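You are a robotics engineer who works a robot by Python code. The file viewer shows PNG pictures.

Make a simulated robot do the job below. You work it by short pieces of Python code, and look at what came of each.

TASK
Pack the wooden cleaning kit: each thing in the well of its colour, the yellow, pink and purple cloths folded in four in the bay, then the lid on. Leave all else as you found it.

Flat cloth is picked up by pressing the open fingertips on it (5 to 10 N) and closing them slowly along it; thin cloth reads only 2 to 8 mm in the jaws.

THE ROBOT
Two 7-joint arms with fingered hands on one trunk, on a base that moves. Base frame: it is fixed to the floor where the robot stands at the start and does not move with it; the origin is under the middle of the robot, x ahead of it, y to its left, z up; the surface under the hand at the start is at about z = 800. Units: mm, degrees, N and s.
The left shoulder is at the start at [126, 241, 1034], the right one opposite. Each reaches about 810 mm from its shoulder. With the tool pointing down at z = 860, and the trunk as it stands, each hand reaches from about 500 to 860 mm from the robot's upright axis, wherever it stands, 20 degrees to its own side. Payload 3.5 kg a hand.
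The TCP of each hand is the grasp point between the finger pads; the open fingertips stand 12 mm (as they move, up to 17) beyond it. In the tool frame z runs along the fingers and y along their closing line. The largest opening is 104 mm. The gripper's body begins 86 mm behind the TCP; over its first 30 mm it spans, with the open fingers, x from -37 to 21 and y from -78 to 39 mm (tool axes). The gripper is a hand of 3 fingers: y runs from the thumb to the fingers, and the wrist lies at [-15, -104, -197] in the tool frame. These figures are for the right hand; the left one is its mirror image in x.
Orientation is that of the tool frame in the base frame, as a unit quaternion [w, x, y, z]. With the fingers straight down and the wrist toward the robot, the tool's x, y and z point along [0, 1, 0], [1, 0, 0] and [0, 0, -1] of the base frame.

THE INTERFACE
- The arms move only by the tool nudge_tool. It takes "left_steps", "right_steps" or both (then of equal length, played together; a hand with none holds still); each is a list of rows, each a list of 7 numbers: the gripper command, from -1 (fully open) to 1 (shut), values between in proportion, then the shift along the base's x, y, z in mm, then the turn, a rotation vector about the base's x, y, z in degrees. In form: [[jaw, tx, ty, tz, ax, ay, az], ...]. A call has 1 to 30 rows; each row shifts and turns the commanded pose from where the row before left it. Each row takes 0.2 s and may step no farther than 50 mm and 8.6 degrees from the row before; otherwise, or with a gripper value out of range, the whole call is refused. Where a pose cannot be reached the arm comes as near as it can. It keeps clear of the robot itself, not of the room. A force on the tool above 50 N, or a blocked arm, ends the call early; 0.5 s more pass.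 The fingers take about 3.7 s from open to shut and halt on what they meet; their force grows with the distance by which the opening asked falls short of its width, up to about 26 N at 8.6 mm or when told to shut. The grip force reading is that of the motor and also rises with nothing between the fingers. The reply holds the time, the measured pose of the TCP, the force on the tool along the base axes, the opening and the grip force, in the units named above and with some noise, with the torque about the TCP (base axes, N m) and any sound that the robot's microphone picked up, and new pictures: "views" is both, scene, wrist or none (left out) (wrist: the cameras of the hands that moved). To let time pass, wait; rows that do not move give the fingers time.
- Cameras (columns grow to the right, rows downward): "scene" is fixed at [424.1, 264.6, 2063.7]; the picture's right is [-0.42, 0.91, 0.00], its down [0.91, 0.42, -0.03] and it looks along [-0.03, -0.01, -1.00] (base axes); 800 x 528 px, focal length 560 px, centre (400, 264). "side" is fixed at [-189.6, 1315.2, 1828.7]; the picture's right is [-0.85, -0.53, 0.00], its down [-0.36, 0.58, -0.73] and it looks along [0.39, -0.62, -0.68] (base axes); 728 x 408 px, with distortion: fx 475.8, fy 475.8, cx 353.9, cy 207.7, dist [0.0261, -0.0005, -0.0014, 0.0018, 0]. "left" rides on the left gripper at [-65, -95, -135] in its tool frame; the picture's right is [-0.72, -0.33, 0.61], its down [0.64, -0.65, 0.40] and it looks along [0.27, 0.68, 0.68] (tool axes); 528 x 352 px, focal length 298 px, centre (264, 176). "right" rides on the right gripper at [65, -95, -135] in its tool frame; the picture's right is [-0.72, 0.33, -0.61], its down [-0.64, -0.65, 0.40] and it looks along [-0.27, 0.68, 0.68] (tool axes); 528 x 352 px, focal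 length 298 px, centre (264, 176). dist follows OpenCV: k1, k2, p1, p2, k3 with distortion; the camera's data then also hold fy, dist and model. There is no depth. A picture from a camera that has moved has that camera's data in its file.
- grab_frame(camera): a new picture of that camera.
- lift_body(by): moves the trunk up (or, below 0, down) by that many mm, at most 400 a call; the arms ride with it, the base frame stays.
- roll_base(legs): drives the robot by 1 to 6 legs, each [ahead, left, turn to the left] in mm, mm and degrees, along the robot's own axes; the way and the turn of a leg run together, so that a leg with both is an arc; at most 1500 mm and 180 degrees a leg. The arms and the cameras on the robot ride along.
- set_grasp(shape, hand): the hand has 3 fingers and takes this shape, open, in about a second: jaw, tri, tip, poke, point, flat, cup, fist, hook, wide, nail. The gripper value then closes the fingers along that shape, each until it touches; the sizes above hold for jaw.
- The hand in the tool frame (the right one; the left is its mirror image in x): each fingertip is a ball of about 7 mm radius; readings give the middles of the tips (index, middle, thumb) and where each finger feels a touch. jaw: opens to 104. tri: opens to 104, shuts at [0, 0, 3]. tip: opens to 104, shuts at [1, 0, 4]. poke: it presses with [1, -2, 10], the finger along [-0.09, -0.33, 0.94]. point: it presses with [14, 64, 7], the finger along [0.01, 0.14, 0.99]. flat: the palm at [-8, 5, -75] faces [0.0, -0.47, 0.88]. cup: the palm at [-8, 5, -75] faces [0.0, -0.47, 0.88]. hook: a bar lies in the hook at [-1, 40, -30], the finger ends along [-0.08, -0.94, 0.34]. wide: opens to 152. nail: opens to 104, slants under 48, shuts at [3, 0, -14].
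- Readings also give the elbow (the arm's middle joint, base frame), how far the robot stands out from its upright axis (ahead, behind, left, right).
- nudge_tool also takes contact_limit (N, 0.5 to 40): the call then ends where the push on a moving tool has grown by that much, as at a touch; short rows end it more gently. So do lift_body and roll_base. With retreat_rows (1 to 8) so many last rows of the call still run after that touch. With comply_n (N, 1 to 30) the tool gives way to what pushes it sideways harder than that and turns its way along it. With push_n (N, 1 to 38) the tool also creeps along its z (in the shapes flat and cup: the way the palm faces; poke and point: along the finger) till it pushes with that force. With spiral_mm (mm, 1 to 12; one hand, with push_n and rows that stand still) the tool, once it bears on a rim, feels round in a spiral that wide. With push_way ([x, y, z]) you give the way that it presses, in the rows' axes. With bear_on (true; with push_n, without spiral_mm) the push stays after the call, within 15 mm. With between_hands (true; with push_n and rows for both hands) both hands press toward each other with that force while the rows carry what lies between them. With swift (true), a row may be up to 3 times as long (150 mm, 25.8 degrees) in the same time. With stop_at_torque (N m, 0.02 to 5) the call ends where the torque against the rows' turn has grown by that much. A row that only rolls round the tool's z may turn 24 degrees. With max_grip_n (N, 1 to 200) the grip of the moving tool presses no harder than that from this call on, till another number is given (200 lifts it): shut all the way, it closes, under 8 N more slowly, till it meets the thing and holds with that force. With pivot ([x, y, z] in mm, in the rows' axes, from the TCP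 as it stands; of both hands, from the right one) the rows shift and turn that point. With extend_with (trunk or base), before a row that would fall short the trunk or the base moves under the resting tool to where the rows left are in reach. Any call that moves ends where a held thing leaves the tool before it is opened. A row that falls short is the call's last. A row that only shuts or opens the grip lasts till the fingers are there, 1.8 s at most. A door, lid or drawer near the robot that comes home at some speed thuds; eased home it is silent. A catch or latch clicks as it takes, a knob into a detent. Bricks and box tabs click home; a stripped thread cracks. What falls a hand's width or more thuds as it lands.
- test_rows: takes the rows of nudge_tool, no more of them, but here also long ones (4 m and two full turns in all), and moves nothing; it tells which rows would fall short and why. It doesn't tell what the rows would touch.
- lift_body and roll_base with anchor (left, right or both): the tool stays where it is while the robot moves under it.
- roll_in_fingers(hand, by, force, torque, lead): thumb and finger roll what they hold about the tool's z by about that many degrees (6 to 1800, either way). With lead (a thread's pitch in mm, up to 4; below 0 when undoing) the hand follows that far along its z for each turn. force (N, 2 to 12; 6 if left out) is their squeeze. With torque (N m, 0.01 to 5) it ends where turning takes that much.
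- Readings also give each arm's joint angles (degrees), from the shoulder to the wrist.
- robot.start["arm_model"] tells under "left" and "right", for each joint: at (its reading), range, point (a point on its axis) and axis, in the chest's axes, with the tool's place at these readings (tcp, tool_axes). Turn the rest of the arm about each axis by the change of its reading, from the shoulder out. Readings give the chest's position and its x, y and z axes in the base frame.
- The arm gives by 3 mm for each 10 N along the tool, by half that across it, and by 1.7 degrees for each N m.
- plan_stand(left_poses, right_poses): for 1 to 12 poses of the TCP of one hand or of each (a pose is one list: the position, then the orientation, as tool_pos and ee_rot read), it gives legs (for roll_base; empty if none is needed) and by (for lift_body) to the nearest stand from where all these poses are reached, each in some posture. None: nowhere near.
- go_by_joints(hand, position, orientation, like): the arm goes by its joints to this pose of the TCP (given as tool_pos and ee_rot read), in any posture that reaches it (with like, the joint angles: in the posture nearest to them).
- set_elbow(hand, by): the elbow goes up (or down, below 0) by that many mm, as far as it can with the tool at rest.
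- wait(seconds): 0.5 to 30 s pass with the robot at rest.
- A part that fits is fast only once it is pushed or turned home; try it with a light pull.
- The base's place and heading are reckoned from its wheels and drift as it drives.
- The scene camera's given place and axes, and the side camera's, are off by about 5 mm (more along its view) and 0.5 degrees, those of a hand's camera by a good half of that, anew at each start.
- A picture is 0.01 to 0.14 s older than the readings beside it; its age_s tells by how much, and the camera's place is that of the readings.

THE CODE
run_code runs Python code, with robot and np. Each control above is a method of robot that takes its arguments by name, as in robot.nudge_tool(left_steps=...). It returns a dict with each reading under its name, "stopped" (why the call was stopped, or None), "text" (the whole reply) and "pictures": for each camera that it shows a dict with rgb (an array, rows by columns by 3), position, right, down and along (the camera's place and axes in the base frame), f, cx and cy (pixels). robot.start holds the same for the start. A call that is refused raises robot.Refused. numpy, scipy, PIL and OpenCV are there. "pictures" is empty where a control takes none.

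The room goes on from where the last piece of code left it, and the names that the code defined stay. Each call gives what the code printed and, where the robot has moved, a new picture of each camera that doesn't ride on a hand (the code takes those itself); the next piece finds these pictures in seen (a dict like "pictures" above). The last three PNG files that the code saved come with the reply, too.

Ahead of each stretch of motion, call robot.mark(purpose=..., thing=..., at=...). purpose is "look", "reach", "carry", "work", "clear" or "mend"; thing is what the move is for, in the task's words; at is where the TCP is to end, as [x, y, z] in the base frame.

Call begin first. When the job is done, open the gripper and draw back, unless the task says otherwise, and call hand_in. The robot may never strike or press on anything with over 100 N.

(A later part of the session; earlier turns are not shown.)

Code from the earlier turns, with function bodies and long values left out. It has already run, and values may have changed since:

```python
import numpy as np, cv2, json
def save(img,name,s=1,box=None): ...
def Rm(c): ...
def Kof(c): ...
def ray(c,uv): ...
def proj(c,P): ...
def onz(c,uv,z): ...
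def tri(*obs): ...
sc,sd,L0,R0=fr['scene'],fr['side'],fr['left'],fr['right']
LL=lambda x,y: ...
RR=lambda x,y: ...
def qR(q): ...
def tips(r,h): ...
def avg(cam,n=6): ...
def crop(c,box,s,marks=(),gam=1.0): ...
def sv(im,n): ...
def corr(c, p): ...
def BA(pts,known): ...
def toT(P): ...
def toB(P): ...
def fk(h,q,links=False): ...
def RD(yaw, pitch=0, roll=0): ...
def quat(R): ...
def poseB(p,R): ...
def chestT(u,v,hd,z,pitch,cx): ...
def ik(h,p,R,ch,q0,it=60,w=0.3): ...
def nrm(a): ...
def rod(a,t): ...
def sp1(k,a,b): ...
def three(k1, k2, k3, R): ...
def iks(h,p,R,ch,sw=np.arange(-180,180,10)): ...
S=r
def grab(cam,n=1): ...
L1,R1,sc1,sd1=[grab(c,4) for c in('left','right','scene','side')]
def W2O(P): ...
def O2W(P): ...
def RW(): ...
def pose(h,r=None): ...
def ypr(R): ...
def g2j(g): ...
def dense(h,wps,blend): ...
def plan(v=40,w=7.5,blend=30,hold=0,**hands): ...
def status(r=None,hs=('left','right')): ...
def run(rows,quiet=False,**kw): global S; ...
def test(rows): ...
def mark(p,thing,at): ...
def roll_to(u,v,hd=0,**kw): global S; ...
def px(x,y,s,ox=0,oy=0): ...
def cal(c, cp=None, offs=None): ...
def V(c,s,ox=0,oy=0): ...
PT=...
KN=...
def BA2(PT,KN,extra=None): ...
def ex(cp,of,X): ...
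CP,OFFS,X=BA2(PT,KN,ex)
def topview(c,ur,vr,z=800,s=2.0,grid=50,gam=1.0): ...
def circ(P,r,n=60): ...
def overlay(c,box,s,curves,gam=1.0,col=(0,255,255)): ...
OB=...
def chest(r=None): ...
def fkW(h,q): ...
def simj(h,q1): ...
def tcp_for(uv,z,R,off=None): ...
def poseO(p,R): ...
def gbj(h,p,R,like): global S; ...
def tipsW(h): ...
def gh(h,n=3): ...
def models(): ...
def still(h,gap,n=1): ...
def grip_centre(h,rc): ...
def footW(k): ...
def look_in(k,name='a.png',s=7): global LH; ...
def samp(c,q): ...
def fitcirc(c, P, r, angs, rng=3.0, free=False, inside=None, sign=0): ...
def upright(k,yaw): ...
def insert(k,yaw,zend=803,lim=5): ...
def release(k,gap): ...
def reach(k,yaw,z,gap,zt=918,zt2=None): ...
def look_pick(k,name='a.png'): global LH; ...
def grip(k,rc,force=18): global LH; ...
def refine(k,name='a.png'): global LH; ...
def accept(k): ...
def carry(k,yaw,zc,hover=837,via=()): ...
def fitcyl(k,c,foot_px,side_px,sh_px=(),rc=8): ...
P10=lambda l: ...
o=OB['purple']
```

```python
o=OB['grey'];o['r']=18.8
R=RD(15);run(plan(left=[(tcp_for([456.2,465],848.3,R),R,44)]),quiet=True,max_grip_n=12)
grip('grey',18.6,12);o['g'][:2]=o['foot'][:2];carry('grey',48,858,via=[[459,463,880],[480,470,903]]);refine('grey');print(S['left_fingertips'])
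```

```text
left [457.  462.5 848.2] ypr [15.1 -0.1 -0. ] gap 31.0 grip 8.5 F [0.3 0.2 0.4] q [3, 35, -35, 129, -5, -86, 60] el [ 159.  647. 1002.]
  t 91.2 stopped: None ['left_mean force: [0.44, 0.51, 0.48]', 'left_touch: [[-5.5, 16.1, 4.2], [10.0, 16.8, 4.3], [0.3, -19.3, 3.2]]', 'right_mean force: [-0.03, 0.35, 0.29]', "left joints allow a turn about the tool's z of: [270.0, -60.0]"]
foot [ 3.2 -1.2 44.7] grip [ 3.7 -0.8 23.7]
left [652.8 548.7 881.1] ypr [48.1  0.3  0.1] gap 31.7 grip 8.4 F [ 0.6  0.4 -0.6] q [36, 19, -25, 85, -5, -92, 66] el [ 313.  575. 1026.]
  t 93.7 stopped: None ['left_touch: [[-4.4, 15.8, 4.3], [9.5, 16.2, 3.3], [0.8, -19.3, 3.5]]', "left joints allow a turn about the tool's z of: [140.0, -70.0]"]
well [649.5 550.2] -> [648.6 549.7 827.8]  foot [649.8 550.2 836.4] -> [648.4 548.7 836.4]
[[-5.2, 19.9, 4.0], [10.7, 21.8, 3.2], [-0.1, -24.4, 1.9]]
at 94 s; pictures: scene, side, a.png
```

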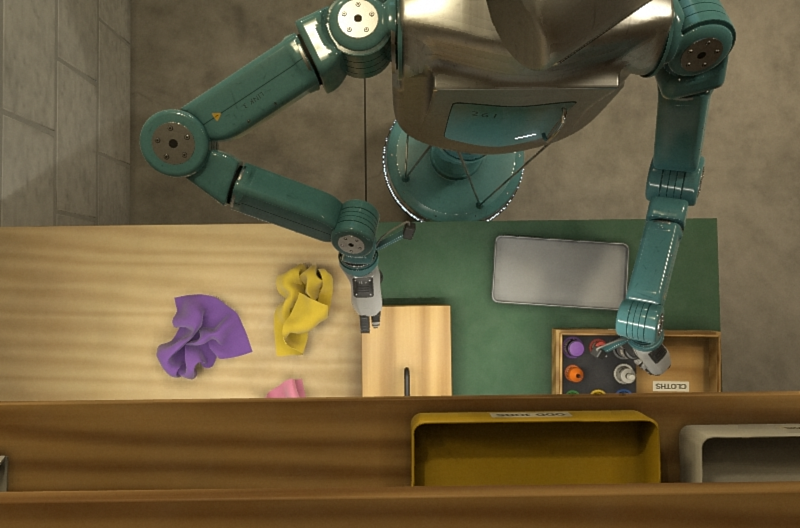

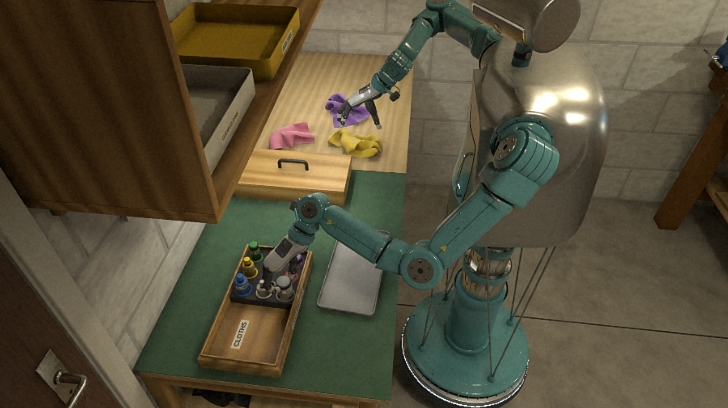

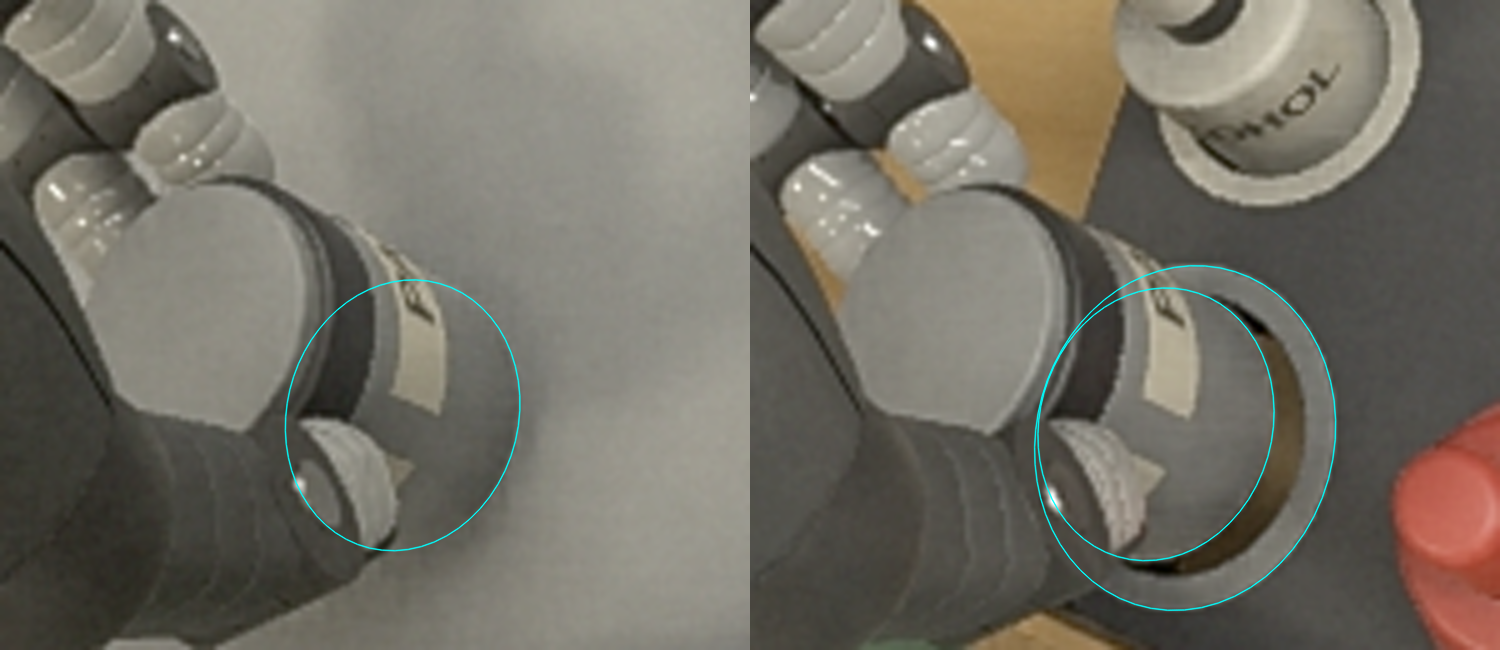

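```python
accept('grey');o['g'][:2]=o['foot'][:2];insert('grey',48,zend=804.5)
if footW('grey')[2]<811: release('grey',44)
scA=grab('scene',8);sdA=grab('side',8)
sv(np.hstack([topview(scA,(430,760),(-500,-60),z=810,s=3.2,gam=.8)]),'a.png')
sv(crop(R1,(30,55,290,300),5,gam=.8),'b.png')
sv(crop(R0,(55,0,290,270),5,gam=.8),'c.png')
```

```text
left [653.7 550.1 850.9] ypr [48.  -0.1 -0.4] gap 31.3 grip 8.5 F [ 1.1 -0.4  2.2] q [35, 19, -27, 81, -5, -86, 68] el [ 309.  575. 1022.]
  t 95.8 stopped: None ['left_touch: [[-4.1, 16.4, 4.4], [9.9, 15.5, 4.2], [-0.1, -20.1, 3.3]]', "left joints allow a turn about the tool's z of: [130.0, -60.0]"]
foot [649.4 549.6 806.2] well [648.6 549.7]
at 97 s; pictures: scene, side, a.png, b.png, c.png
```

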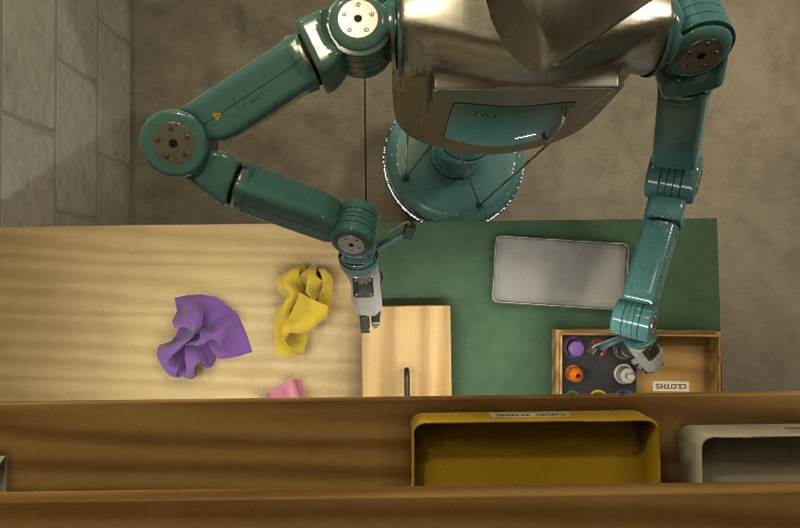

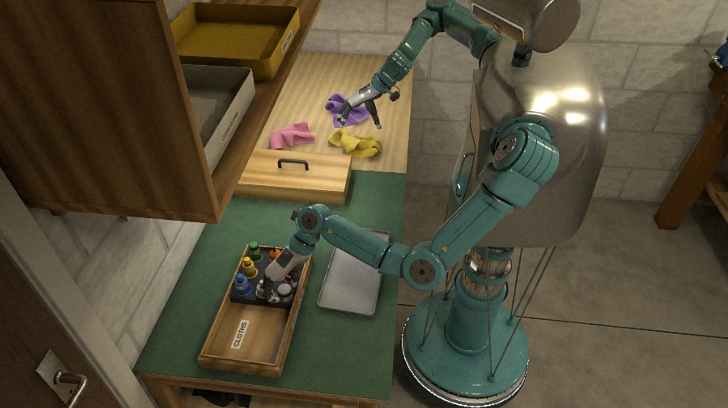

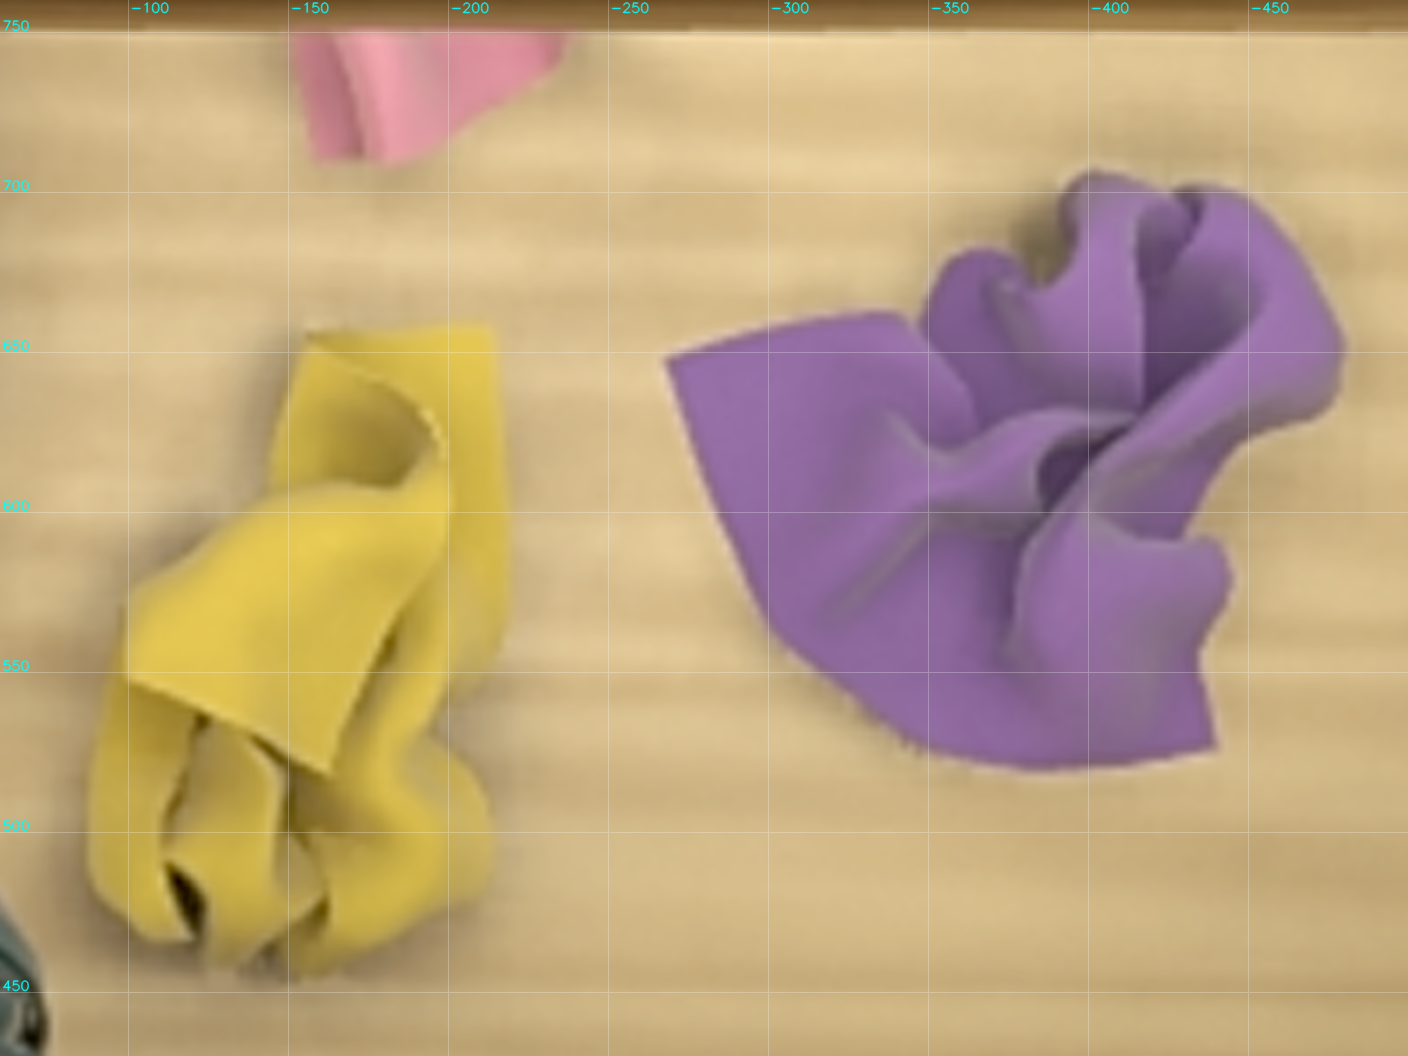

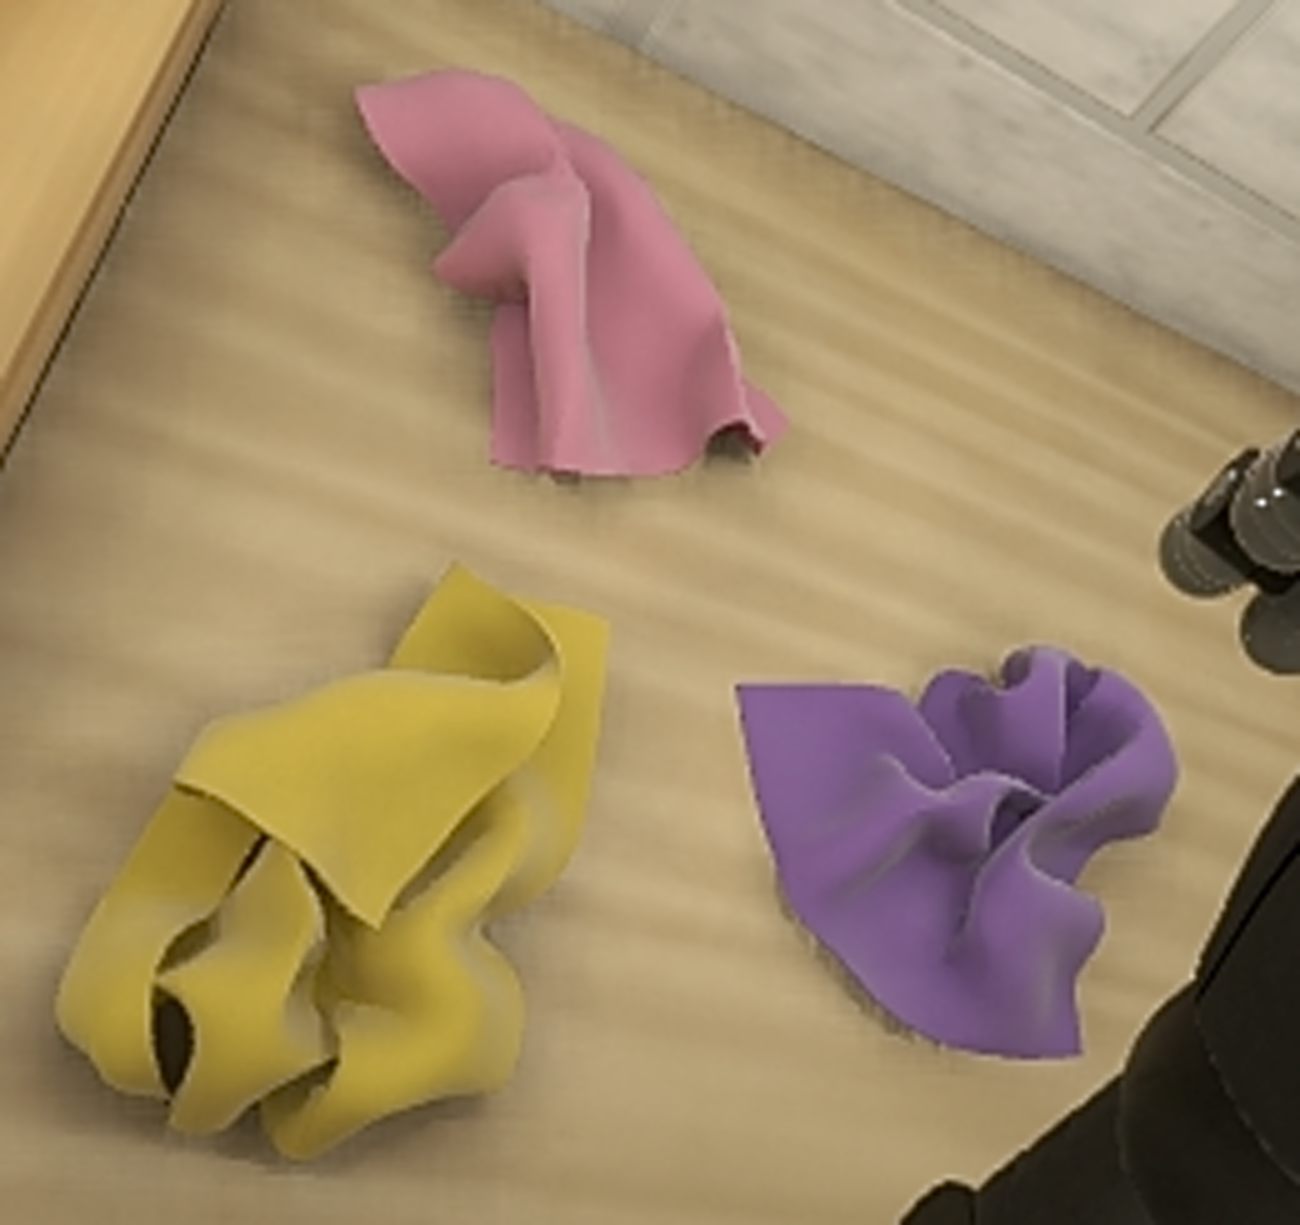

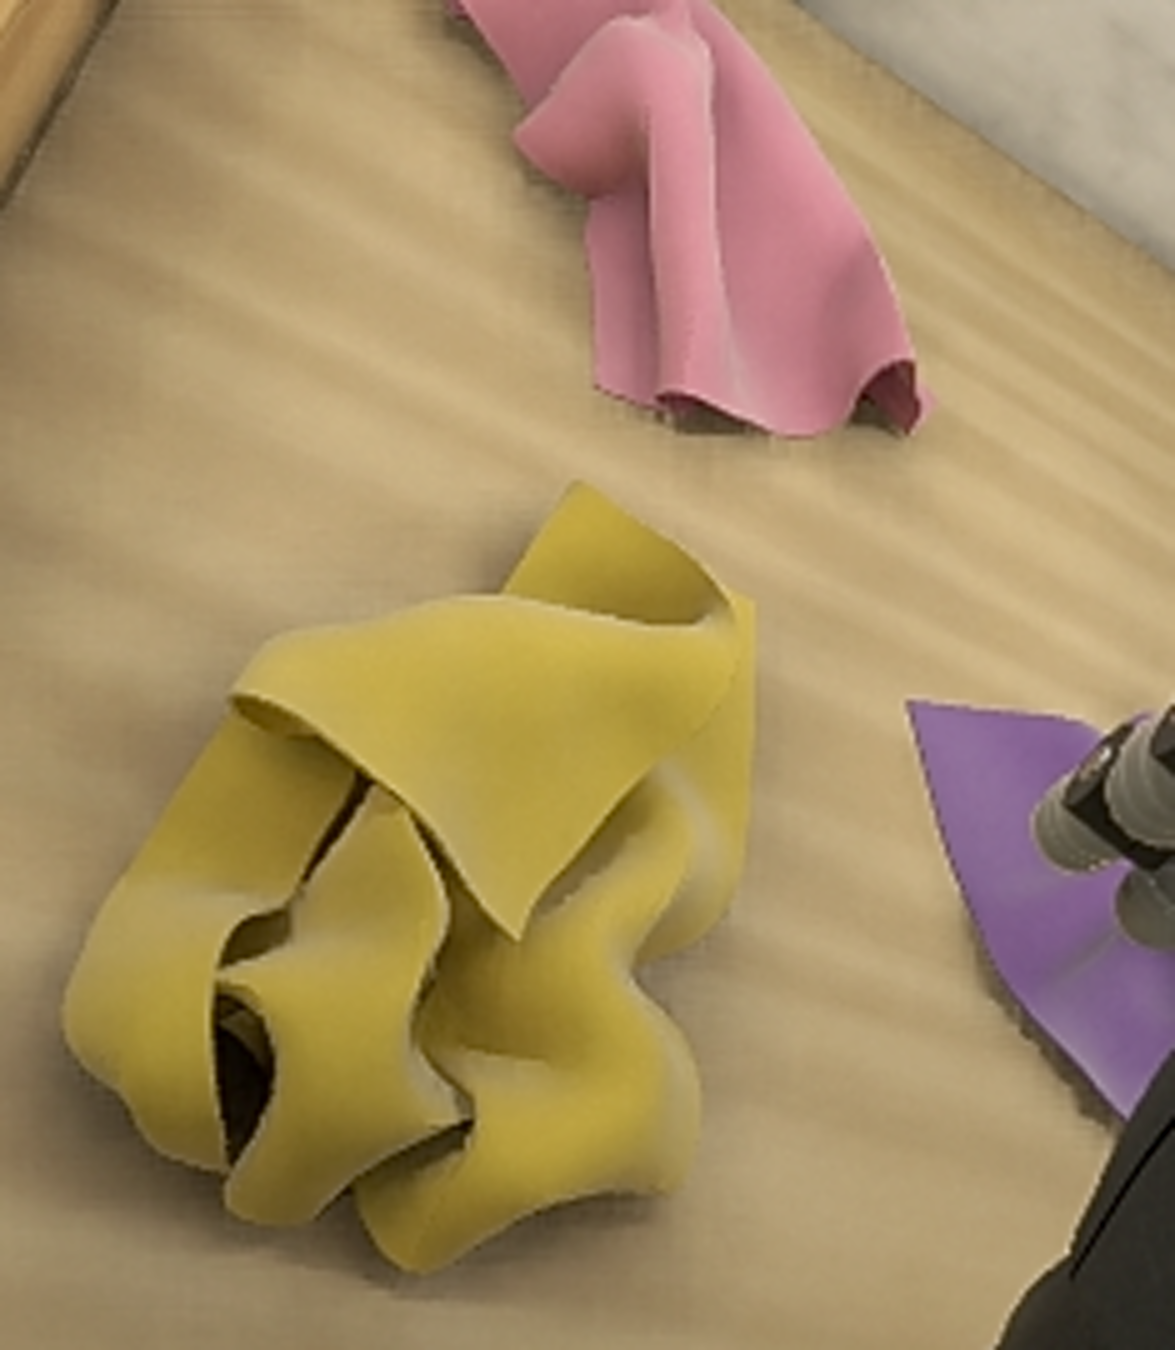

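```python
def best(h,p,R,ch,nat=True):
    a=[o for o in iks(h,p,R,ch,np.arange(-10,125,10)) if o[2][1]<90 and (nat is None or (o[2][5]<0)==nat)]
    if not a: return None
    return max(a,key=lambda x:min(x[0],35)-abs(x[1]-55)*.05)
def show(h,p,yaws,ch,nat=True):
    for y in yaws:
        b=best(h,p,RD(y),ch,nat);print('  ',h,p,y,None if b is None else (int(b[0]),int(b[1]),b[2].round().tolist(),b[3].round().tolist()))
for bv in(-280,-340):
    ch=chestT(90,bv,0,1259,5.1,32.5);print('base v',bv)
    show('left',[640,-292,810],[-120,-100,-77,-45,0,59],ch)
    show('right',[540,-422,810],[0,30,53,90],ch);show('right',[540,-422,810],[0,30,53],ch,False)
    show('left',[540,-260,1060],[-45,0],ch);show('right',[540,-460,1060],[0,45],ch)
    show('left',[480,-260,812],[-45,0],ch);show('right',[480,-460,812],[0,45],ch)
print(onz(cal(sdA),[px(826,113,2),px(815,105,2)],799))
print(onz(cal(sc),[(131,100),(131,200)],0))
```

```text
base v -280
   left [640, -292, 810] -120 None
   left [640, -292, 810] -100 None
   left [640, -292, 810] -77 (25, 70, [64.0, 2.0, -76.0, 37.0, 94.0, -48.0, -59.0], [404.0, -56.0, 1106.0])
   left [640, -292, 810] -45 (33, 80, [64.0, 11.0, -88.0, 61.0, 56.0, -36.0, 15.0], [402.0, -11.0, 1104.0])
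   left [640, -292, 810] 0 (26, 70, [59.0, 3.0, -84.0, 64.0, 19.0, -64.0, 75.0], [389.0, -50.0, 1082.0])
   left [640, -292, 810] 59 None
   right [540, -422, 810] 0 (37, 50, [27.0, 31.0, -54.0, 106.0, 5.0, -73.0, 58.0], [259.0, -654.0, 1011.0])
   right [540, -422, 810] 30 (40, 50, [24.0, 33.0, -44.0, 104.0, 26.0, -58.0, 17.0], [245.0, -670.0, 1015.0])
   right [540, -422, 810] 53 (46, 50, [26.0, 33.0, -41.0, 97.0, 50.0, -57.0, -19.0], [257.0, -670.0, 1020.0])
   right [540, -422, 810] 90 (43, 50, [37.0, 29.0, -42.0, 80.0, 74.0, -72.0, -66.0], [305.0, -648.0, 1035.0])
   right [540, -422, 810] 0 (4, 120, [87.0, 27.0, -133.0, 106.0, -160.0, 59.0, -61.0], [415.0, -639.0, 1200.0])
   right [540, -422, 810] 30 (11, 60, [31.0, 38.0, -55.0, 104.0, -153.0, 54.0, -154.0], [266.0, -689.0, 1038.0])
   right [540, -422, 810] 53 (22, 30, [18.0, 21.0, -23.0, 97.0, -137.0, 68.0, 149.0], [230.0, -618.0, 984.0])
   left [540, -260, 1060] -45 (29, 60, [67.0, 25.0, -57.0, 115.0, 54.0, -86.0, 29.0], [400.0, 65.0, 1136.0])
   left [540, -260, 1060] 0 (28, 110, [110.0, 18.0, -105.0, 116.0, 61.0, -81.0, 103.0], [430.0, 27.0, 1325.0])
   right [540, -460, 1060] 0 (13, 70, [68.0, 47.0, -59.0, 130.0, 46.0, -98.0, 68.0], [347.0, -725.0, 1168.0])
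   right [540, -460, 1060] 45 (22, 50, [48.0, 43.0, -29.0, 121.0, 65.0, -88.0, 7.0], [316.0, -717.0, 1106.0])
   left [480, -260, 812] -45 (37, 50, [31.0, 26.0, -63.0, 106.0, 22.0, -60.0, 22.0], [279.0, 68.0, 1009.0])
   left [480, -260, 812] 0 (32, 90, [68.0, 15.0, -112.0, 105.0, 18.0, -82.0, 110.0], [402.0, 14.0, 1111.0])
   right [480, -460, 812] 0 (24, 50, [13.0, 38.0, -46.0, 119.0, 1.0, -73.0, 57.0], [196.0, -690.0, 1012.0])
   right [480, -460, 812] 45 (31, 50, [9.0, 39.0, -30.0, 112.0, 41.0, -57.0, -10.0], [183.0, -698.0, 1015.0])
base v -340
   left [640, -292, 810] -120 None
   left [640, -292, 810] -100 None
   left [640, -292, 810] -77 (35, 70, [62.0, 12.0, -73.0, 46.0, 93.0, -50.0, -60.0], [398.0, -62.0, 1099.0])
   left [640, -292, 810] -45 (37, 50, [47.0, 15.0, -55.0, 68.0, 45.0, -50.0, -7.0], [353.0, -45.0, 1046.0])
   left [640, -292, 810] 0 (35, 60, [51.0, 13.0, -71.0, 74.0, 14.0, -65.0, 65.0], [365.0, -60.0, 1056.0])
   left [640, -292, 810] 59 (11, 70, [63.0, -11.0, -83.0, 37.0, 26.0, -87.0, 116.0], [389.0, -187.0, 1105.0])
   right [540, -422, 810] 0 (37, 50, [34.0, 23.0, -63.0, 102.0, 3.0, -77.0, 65.0], [291.0, -677.0, 1011.0])
   right [540, -422, 810] 30 (42, 50, [30.0, 28.0, -55.0, 101.0, 21.0, -60.0, 27.0], [276.0, -701.0, 1014.0])
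   right [540, -422, 810] 53 (48, 50, [32.0, 28.0, -50.0, 96.0, 43.0, -56.0, -8.0], [283.0, -703.0, 1019.0])
   right [540, -422, 810] 90 (46, 50, [40.0, 23.0, -49.0, 79.0, 72.0, -68.0, -59.0], [323.0, -680.0, 1035.0])
   right [540, -422, 810] 0 (10, 120, [87.0, 16.0, -132.0, 102.0, -154.0, 62.0, -58.0], [433.0, -642.0, 1197.0])
   right [540, -422, 810] 30 (6, 70, [46.0, 34.0, -76.0, 101.0, -157.0, 54.0, -135.0], [322.0, -726.0, 1062.0])
   right [540, -422, 810] 53 (24, 100, [72.0, 35.0, -108.0, 96.0, -136.0, 28.0, -147.0], [381.0, -731.0, 1148.0])
   left [540, -260, 1060] -45 (24, 60, [63.0, 35.0, -52.0, 119.0, 59.0, -84.0, 24.0], [373.0, 54.0, 1136.0])
   left [540, -260, 1060] 0 (20, 90, [93.0, 32.0, -88.0, 123.0, 52.0, -93.0, 90.0], [414.0, 34.0, 1248.0])
   right [540, -460, 1060] 0 (17, 80, [82.0, 39.0, -76.0, 127.0, 48.0, -97.0, 81.0], [391.0, -747.0, 1207.0])
   right [540, -460, 1060] 45 (23, 50, [53.0, 35.0, -38.0, 121.0, 58.0, -90.0, 15.0], [349.0, -740.0, 1103.0])
   left [480, -260, 812] -45 (33, 50, [24.0, 33.0, -53.0, 111.0, 27.0, -58.0, 12.0], [243.0, 44.0, 1010.0])
   left [480, -260, 812] 0 (31, 50, [30.0, 27.0, -69.0, 113.0, -2.0, -83.0, 71.0], [269.0, 14.0, 1006.0])
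   right [480, -460, 812] 0 (27, 50, [24.0, 32.0, -61.0, 116.0, -2.0, -79.0, 66.0], [242.0, -721.0, 1008.0])
   right [480, -460, 812] 45 (31, 50, [18.0, 36.0, -44.0, 112.0, 32.0, -57.0, 4.0], [218.0, -742.0, 1012.0])
[[ 369.2 -921.4  799. ]
 [ 397.2 -961.4  799. ]]
[[-192.  -925.6    0. ]
 [ 181.  -924.8    0. ]]
at 97 s; pictures: none, as the robot has not moved
```

```python
BV=-310;dv=250-BV
p,R=pose('left')
mark('clear','grey jar',[625,-285+dv,930])
rows=plan(left=[([p[0],p[1],905],None),([625,-285+dv,930],RD(-60),30)],blend=20,v=[25,42])
t=test(rows);print(t)
if 'short' not in t: run(rows)
tp=[535,-425+dv,960]
b=best('right',tp,RD(6),chest());print(b);simj('right',b[2])
```

```text
every row is in reach
left fingertips at the last pose, as now bent (base frame): [[471.0, 490.0, 926.0], [481.0, 505.0, 926.0], [427.0, 530.0, 928.0]]
left [626.  275.1 930.7] ypr [-60.2   0.    0.3] gap 28.4 grip 0.1 F [ 0.4  0.9 -0.6] q [51, 14, -45, 81, 52, -71, -18] el [ 372.  542. 1069.]
  t 100.9 stopped: None ["left joints allow a turn about the tool's z of: [60.0, -140.0]"]
(np.float64(20.396378975499303), np.int64(60), array([ 49.5,  34.2, -60.5, 123.6,  24.6, -92.6,  61.5]), array([ 335.6, -142.2, 1081.6]))
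[ 519.    7. 1001.] [-0.  0. -0.] wr [ 415.   -8. 1198.] el [ 296. -254. 1258.]
[ 456.  172. 1034.] [ -2. -30.  48.] wr [ 421.   17. 1191.] el [ 317. -239. 1238.]
[ 455.  260. 1150.] [ 39. -62. 126.] wr [ 425.   41. 1184.] el [ 334. -222. 1213.]
[ 534.  254. 1229.] [ 101.  -35. -139.] wr [ 428.   64. 1177.] el [ 345. -204. 1183.]
[ 619.  199. 1192.] [ 94.  11. -95.] wr [ 429.   83. 1171.] el [ 349. -184. 1150.]
[ 626.  153. 1071.] [ 48.  29. -37.] wr [ 431.   99. 1165.] el [ 346. -164. 1116.]
[535. 135. 960.] [ 6. -0.  0.] wr [ 433.  109. 1157.] el [ 336. -142. 1082.]
at 101 s; pictures: scene, side
```

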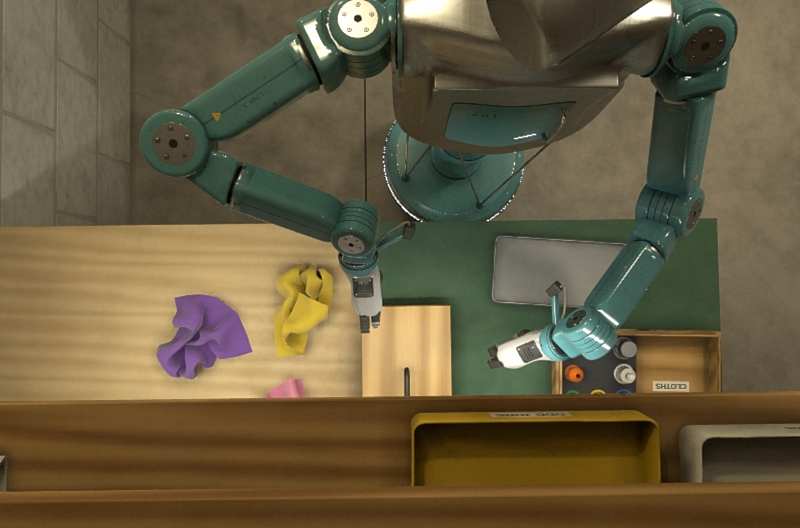

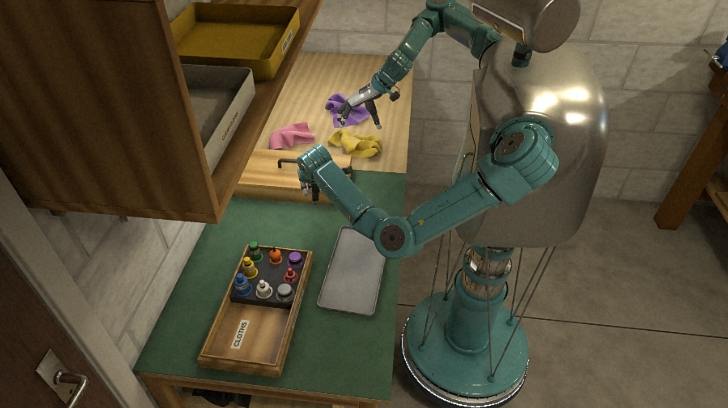

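```python
tp=[520,40,950];b=best('right',tp,RD(6),chest());print(b);simj('right',b[2])
mark('reach','purple cloth',tp)
try:
    gbj('right',tp,RD(6),b[2])
except robot.Refused as e: print('refused',e)
```

```text
(np.float64(14.135640358690154), np.int64(50), array([ 25. ,  41.4, -31.9, 129.9,  25.1, -88.1,  41.8]), array([ 244.6, -181.1, 1046. ]))
[ 519.    7. 1001.] [-0.  0. -0.] wr [ 415.   -8. 1198.] el [ 296. -254. 1258.]
[ 451.  173. 1039.] [  0. -29.  49.] wr [ 417.   14. 1193.] el [ 311. -242. 1229.]
[ 447.  252. 1167.] [ 38. -56. 123.] wr [ 418.   31. 1188.] el [ 318. -230. 1194.]
[ 530.  221. 1256.] [  92.  -34. -148.] wr [ 418.   41. 1182.] el [ 316. -218. 1155.]
[ 620.  132. 1215.] [  87.    9. -101.] wr [ 419.   42. 1175.] el [ 303. -205. 1116.]
[ 623.   62. 1077.] [ 45.  28. -44.] wr [ 420.   33. 1164.] el [ 279. -193. 1079.]
[520.  40. 950.] [ 6. -0.  0.] wr [ 418.   14. 1147.] el [ 245. -181. 1046.]
right [519.5  39.8 949.9] ypr [ 5.9 -0.3 -0. ] gap 103.7 grip 0.1 F [0.2 0.2 0.6] q [25, 41, -31, 130, 25, -88, 41] el [ 243. -180. 1044.]
  t 104.8 stopped: None []
at 105 s; pictures: scene, side
```

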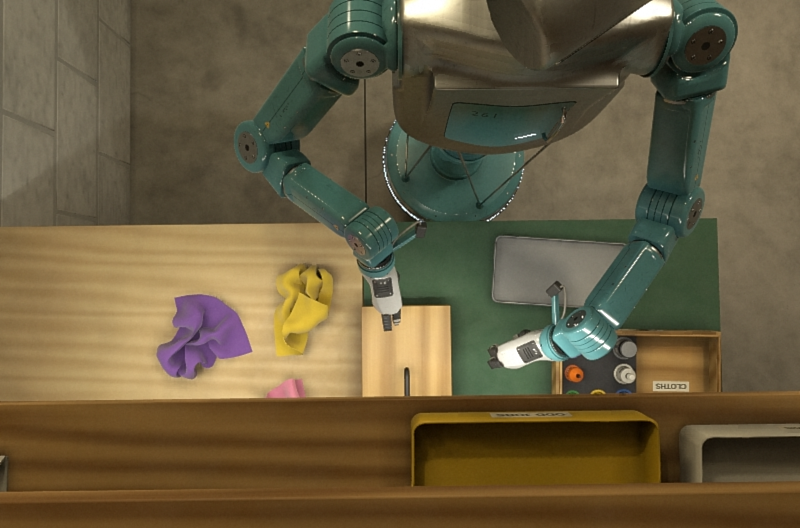

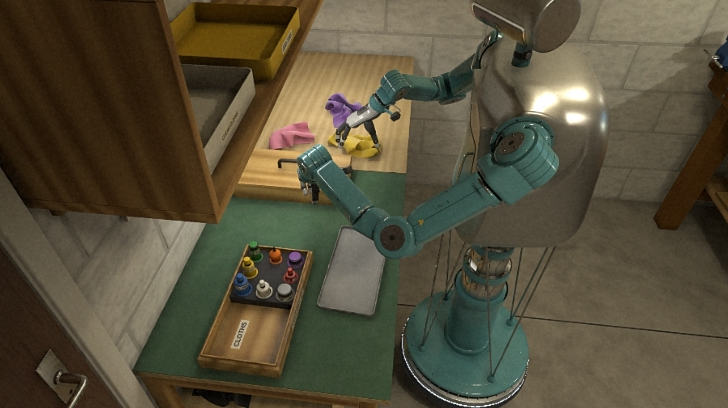

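```python
mark('reach','purple cloth',[626,-285,930])
roll_to(90,BV)
STOP=2;OFFS[2]=OFFS[1].copy()
L7,R7=gh('left',4),gh('right',4)
K=[X['purple c'],X['purple c2'],X['yellow tip'],X['yellow c'],X['lid t fr'],X['lid t br']]
sv(overlay(L7,(0,0,528,352),2.5,K,gam=.8),'a.png');sv(overlay(R7,(0,0,528,352),2.5,K,gam=.8),'b.png')
```

```text
base [  88.4 -301.8    0. ] 0.9184653897750408
left [ 623.8 -270.3  930.7] ypr [-59.3   0.1   0.1] gap 28.4 grip 0.0 F [0.3 0.4 0.6] q [51, 14, -45, 81, 52, -71, -18] el [ 365.   -7. 1069.]
right [ 520.9 -507.3  950.1] ypr [ 6.8 -0.1 -0.1] gap 103.7 grip 0.1 F [-0.   0.1  0.5] q [25, 41, -31, 130, 25, -88, 41] el [ 248. -731. 1044.]
  t 108.1 stopped: None []
at 108 s; pictures: scene, side, a.png, b.png
```

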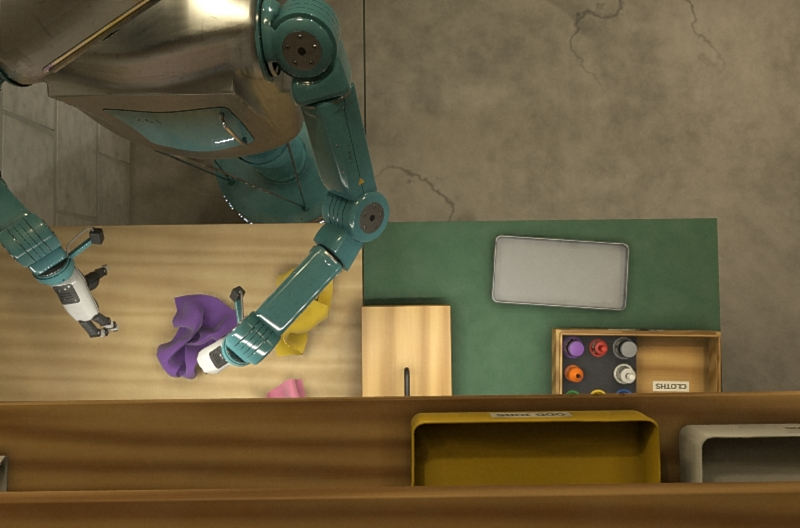

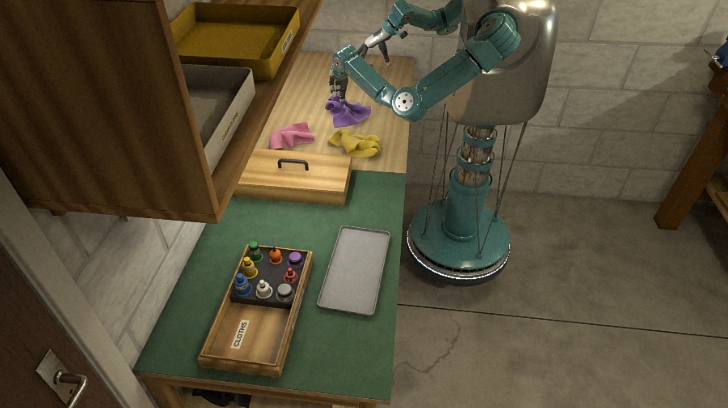

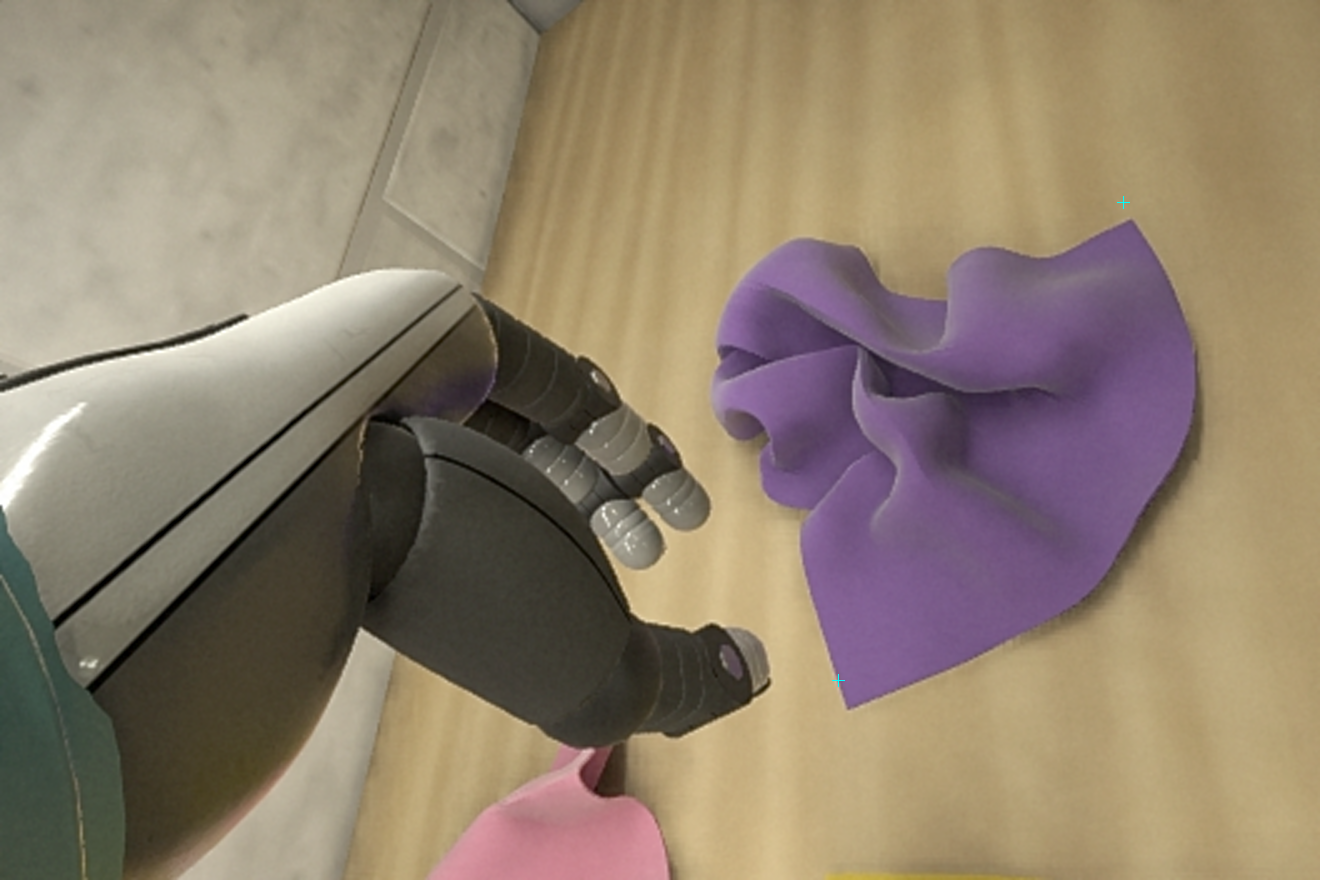

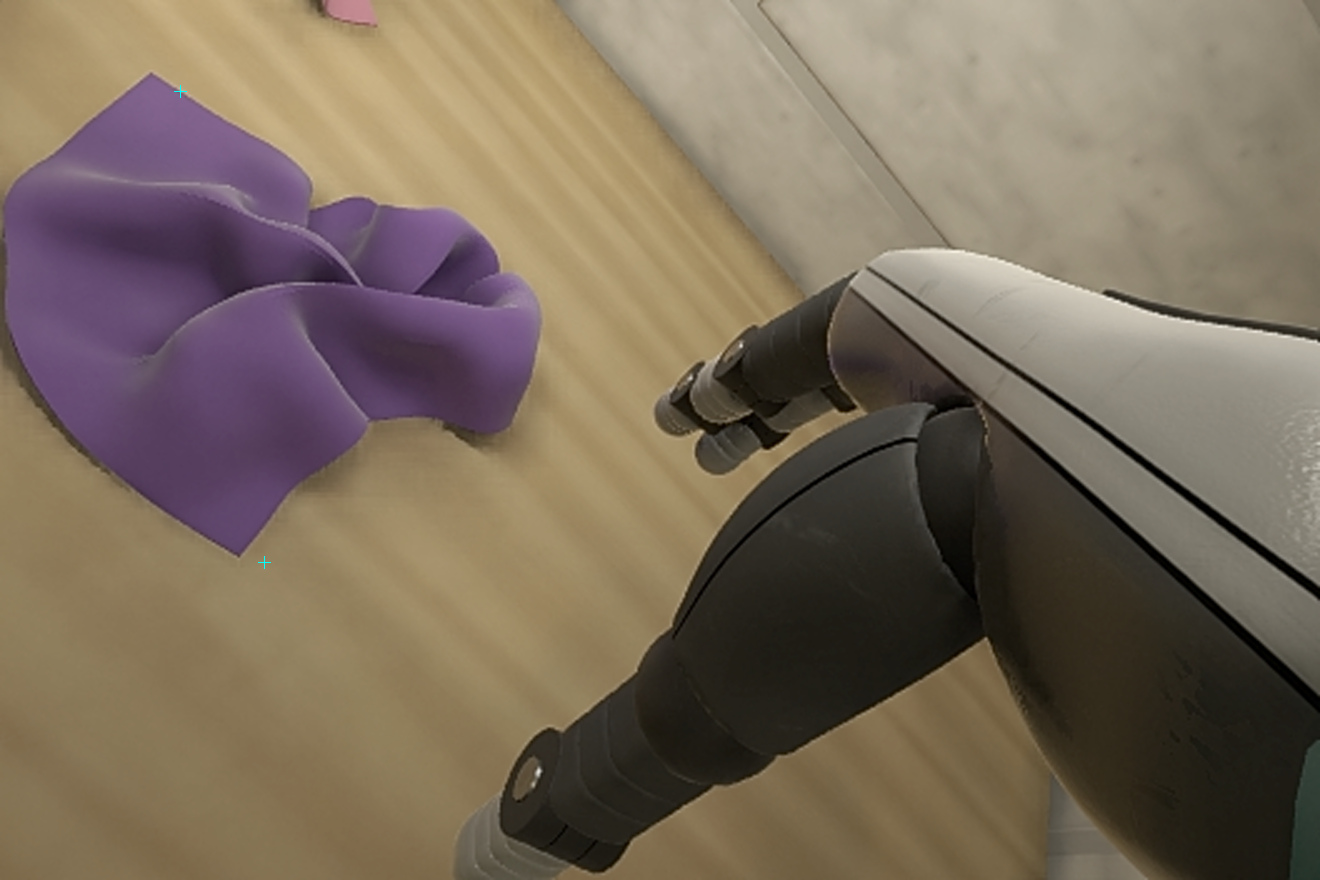

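```python
l7,r7=V(L7,2.5),V(R7,2.5)
PT['purple c']+=[l7(848,710),r7(151,72)];PT['purple c2']+=[l7(1132,219),r7(241,557)]
def ex(cp,of,X):
    z=np.array([X[k][2] for k in X if k.startswith('w ')]);return np.r_[(z-z.mean())/.2,(z.mean()-827.8)/.3,(X['purple c'][2]-X['purple c2'][2])/1.]
CP2,OF2,X2=BA2(PT,KN,ex)
print({k:np.round(v,2).tolist() for k,v in CP2.items()},{k:np.round(v,2).tolist() for k,v in OF2.items()})
for k in['purple c','purple c2','w red','lid t fr']: print(k,X2[k],[np.round(proj(cal(c,CP2,OF2),X2[k])-uv,1).tolist() for c,uv in PT[k]])
CP,OFFS,X=CP2,OF2,X2;OFF=OFFS[2].copy();status()
sv(np.hstack([topview(L7,(490,730),(-490,-240),z=800,s=3,grid=20,gam=.8),topview(R7,(490,730),(-490,-240),z=800,s=3,grid=20,gam=.8)]),'a.png')
```

```text
rms 0.7717725681903032
{'scene': [-0.01, 0.06, -0.76, -2.13, 2.97, 4.56], 'side': [-0.03, -0.16, -0.11, -0.05, -2.21, 3.42], 'left': [-0.03, 0.02, -0.22, -0.35, 0.82, -4.49], 'right': [0.06, -0.07, 0.14, 0.89, 0.62, 3.3]} {0: [0.0, 0.0, 0.0], 1: [0.4, -0.33, 0.02], 2: [-6.08, 4.42, 0.49]}
purple c [ 648.7 -271.1  799.7] [[-0.2, 0.3], [0.8, -0.4], [0.6, -0.1], [-0.0, -0.1], [0.1, 0.2], [0.2, -0.0], [-0.1, -0.1], [-0.1, 0.1]]
purple c2 [ 525.5 -445.5  799.6] [[-0.1, 0.1], [0.0, 0.2], [0.1, 0.1], [0.1, -0.1]]
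w red [647.7 492.7 827.8] [[-0.1, 0.1], [-0.4, -0.0], [-0.1, 0.5], [0.0, -0.4]]
lid t fr [550.1 -21.  861.2] [[0.3, -0.2], [-0.4, 1.1], [0.3, -0.4], [0.1, 0.2], [-0.2, -0.5]]
left [ 627.4 -280.3  930.7] ypr [-59.8   0.1   0.1] gap 28.4 grip 0.0 F [0.3 0.4 0.6] q [51, 14, -45, 81, 52, -71, -18] el [ 371.  -15. 1069.]
right [ 522.5 -516.4  950.1] ypr [ 6.3 -0.1 -0.1] gap 103.7 grip 0.1 F [-0.   0.1  0.5] q [25, 41, -31, 130, 25, -88, 41] el [ 247. -737. 1044.]
  t 108.1 stopped: None []
at 108 s; pictures: a.png
```

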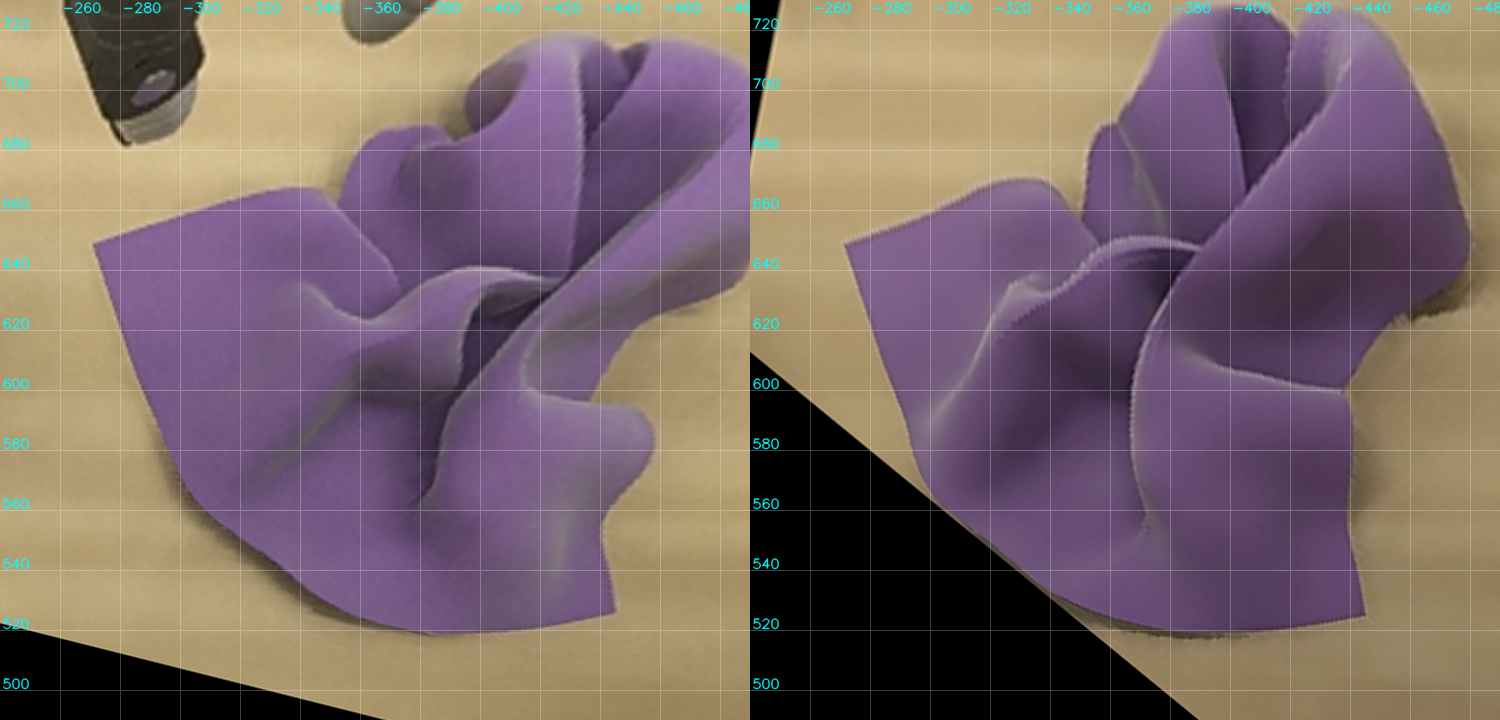

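```python
ZT=799.5
def dirv(a): return np.array([np.cos(np.radians(a)),np.sin(np.radians(a))])
def P3(uv,z): return np.array([uv[0],uv[1],z],float)
pl=P3([639.7,-301.6],ZT+14)-RD(-72)@[1.3,-.9,0];pr=P3([548.3,-423.6],ZT+14)-RD(9)@[-1.3,-.9,0]
rows=plan(left=[(pl+[0,0,35],RD(-72),28),(pl,)],right=[(pr+[0,0,45],RD(9),28),(pr,)],v=[16,12],blend=15,hold=1)
print(len(rows['left_steps']),test(rows))
mark('reach','purple cloth corners',pl);run(rows)
L8,R8=gh('left'),gh('right')
def both(name='a.png',s=1.5,gam=.8,cur=()):
    global LC,RC
    LC,RC=gh('left'),gh('right')
    sv(np.hstack([overlay(LC,(0,0,528,352),s,cur,gam=gam),overlay(RC,(0,0,528,352),s,cur,gam=gam)]),name)
def near(name='b.png',s=4,cur=()):
    sv(np.hstack([overlay(LC,(200,150,400,330),s,cur,gam=.7),overlay(RC,(128,150,328,330),s,cur,gam=.7)]),name)
both();near(cur=list(tipsW('left'))+list(tipsW('right')))
```

```text
15 every row is in reach
left fingertips at the last pose, as now bent (base frame): [[710.0, -19.0, 809.0], [723.0, -7.0, 810.0], [684.0, 18.0, 810.0]]
right fingertips at the last pose, as now bent (base frame): [[714.0, -107.0, 810.0], [725.0, -121.0, 809.0], [621.0, -179.0, 811.0]]
left [ 638.2 -303.5  814. ] ypr [-71.8   0.1  -0. ] gap 27.4 grip 0.1 F [1.2 0.1 0.5] q [52, 3, -47, 48, 62, -57, -51] el [ 375.  -75. 1066.]
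right [ 549.2 -423.2  813. ] ypr [ 9.1 -0.1  0.1] gap 28.4 grip 0.1 F [-0.5  0.   1.2] q [23, 24, -46, 103, 6, -69, 42] el [ 251. -653.  996.]
  t 111.4 stopped: None ["left joints allow a turn about the tool's z of: [10.0, -100.0]", "right joints allow a turn about the tool's z of: [80.0, -160.0]"]
at 112 s; pictures: scene, side, a.png, b.png
```

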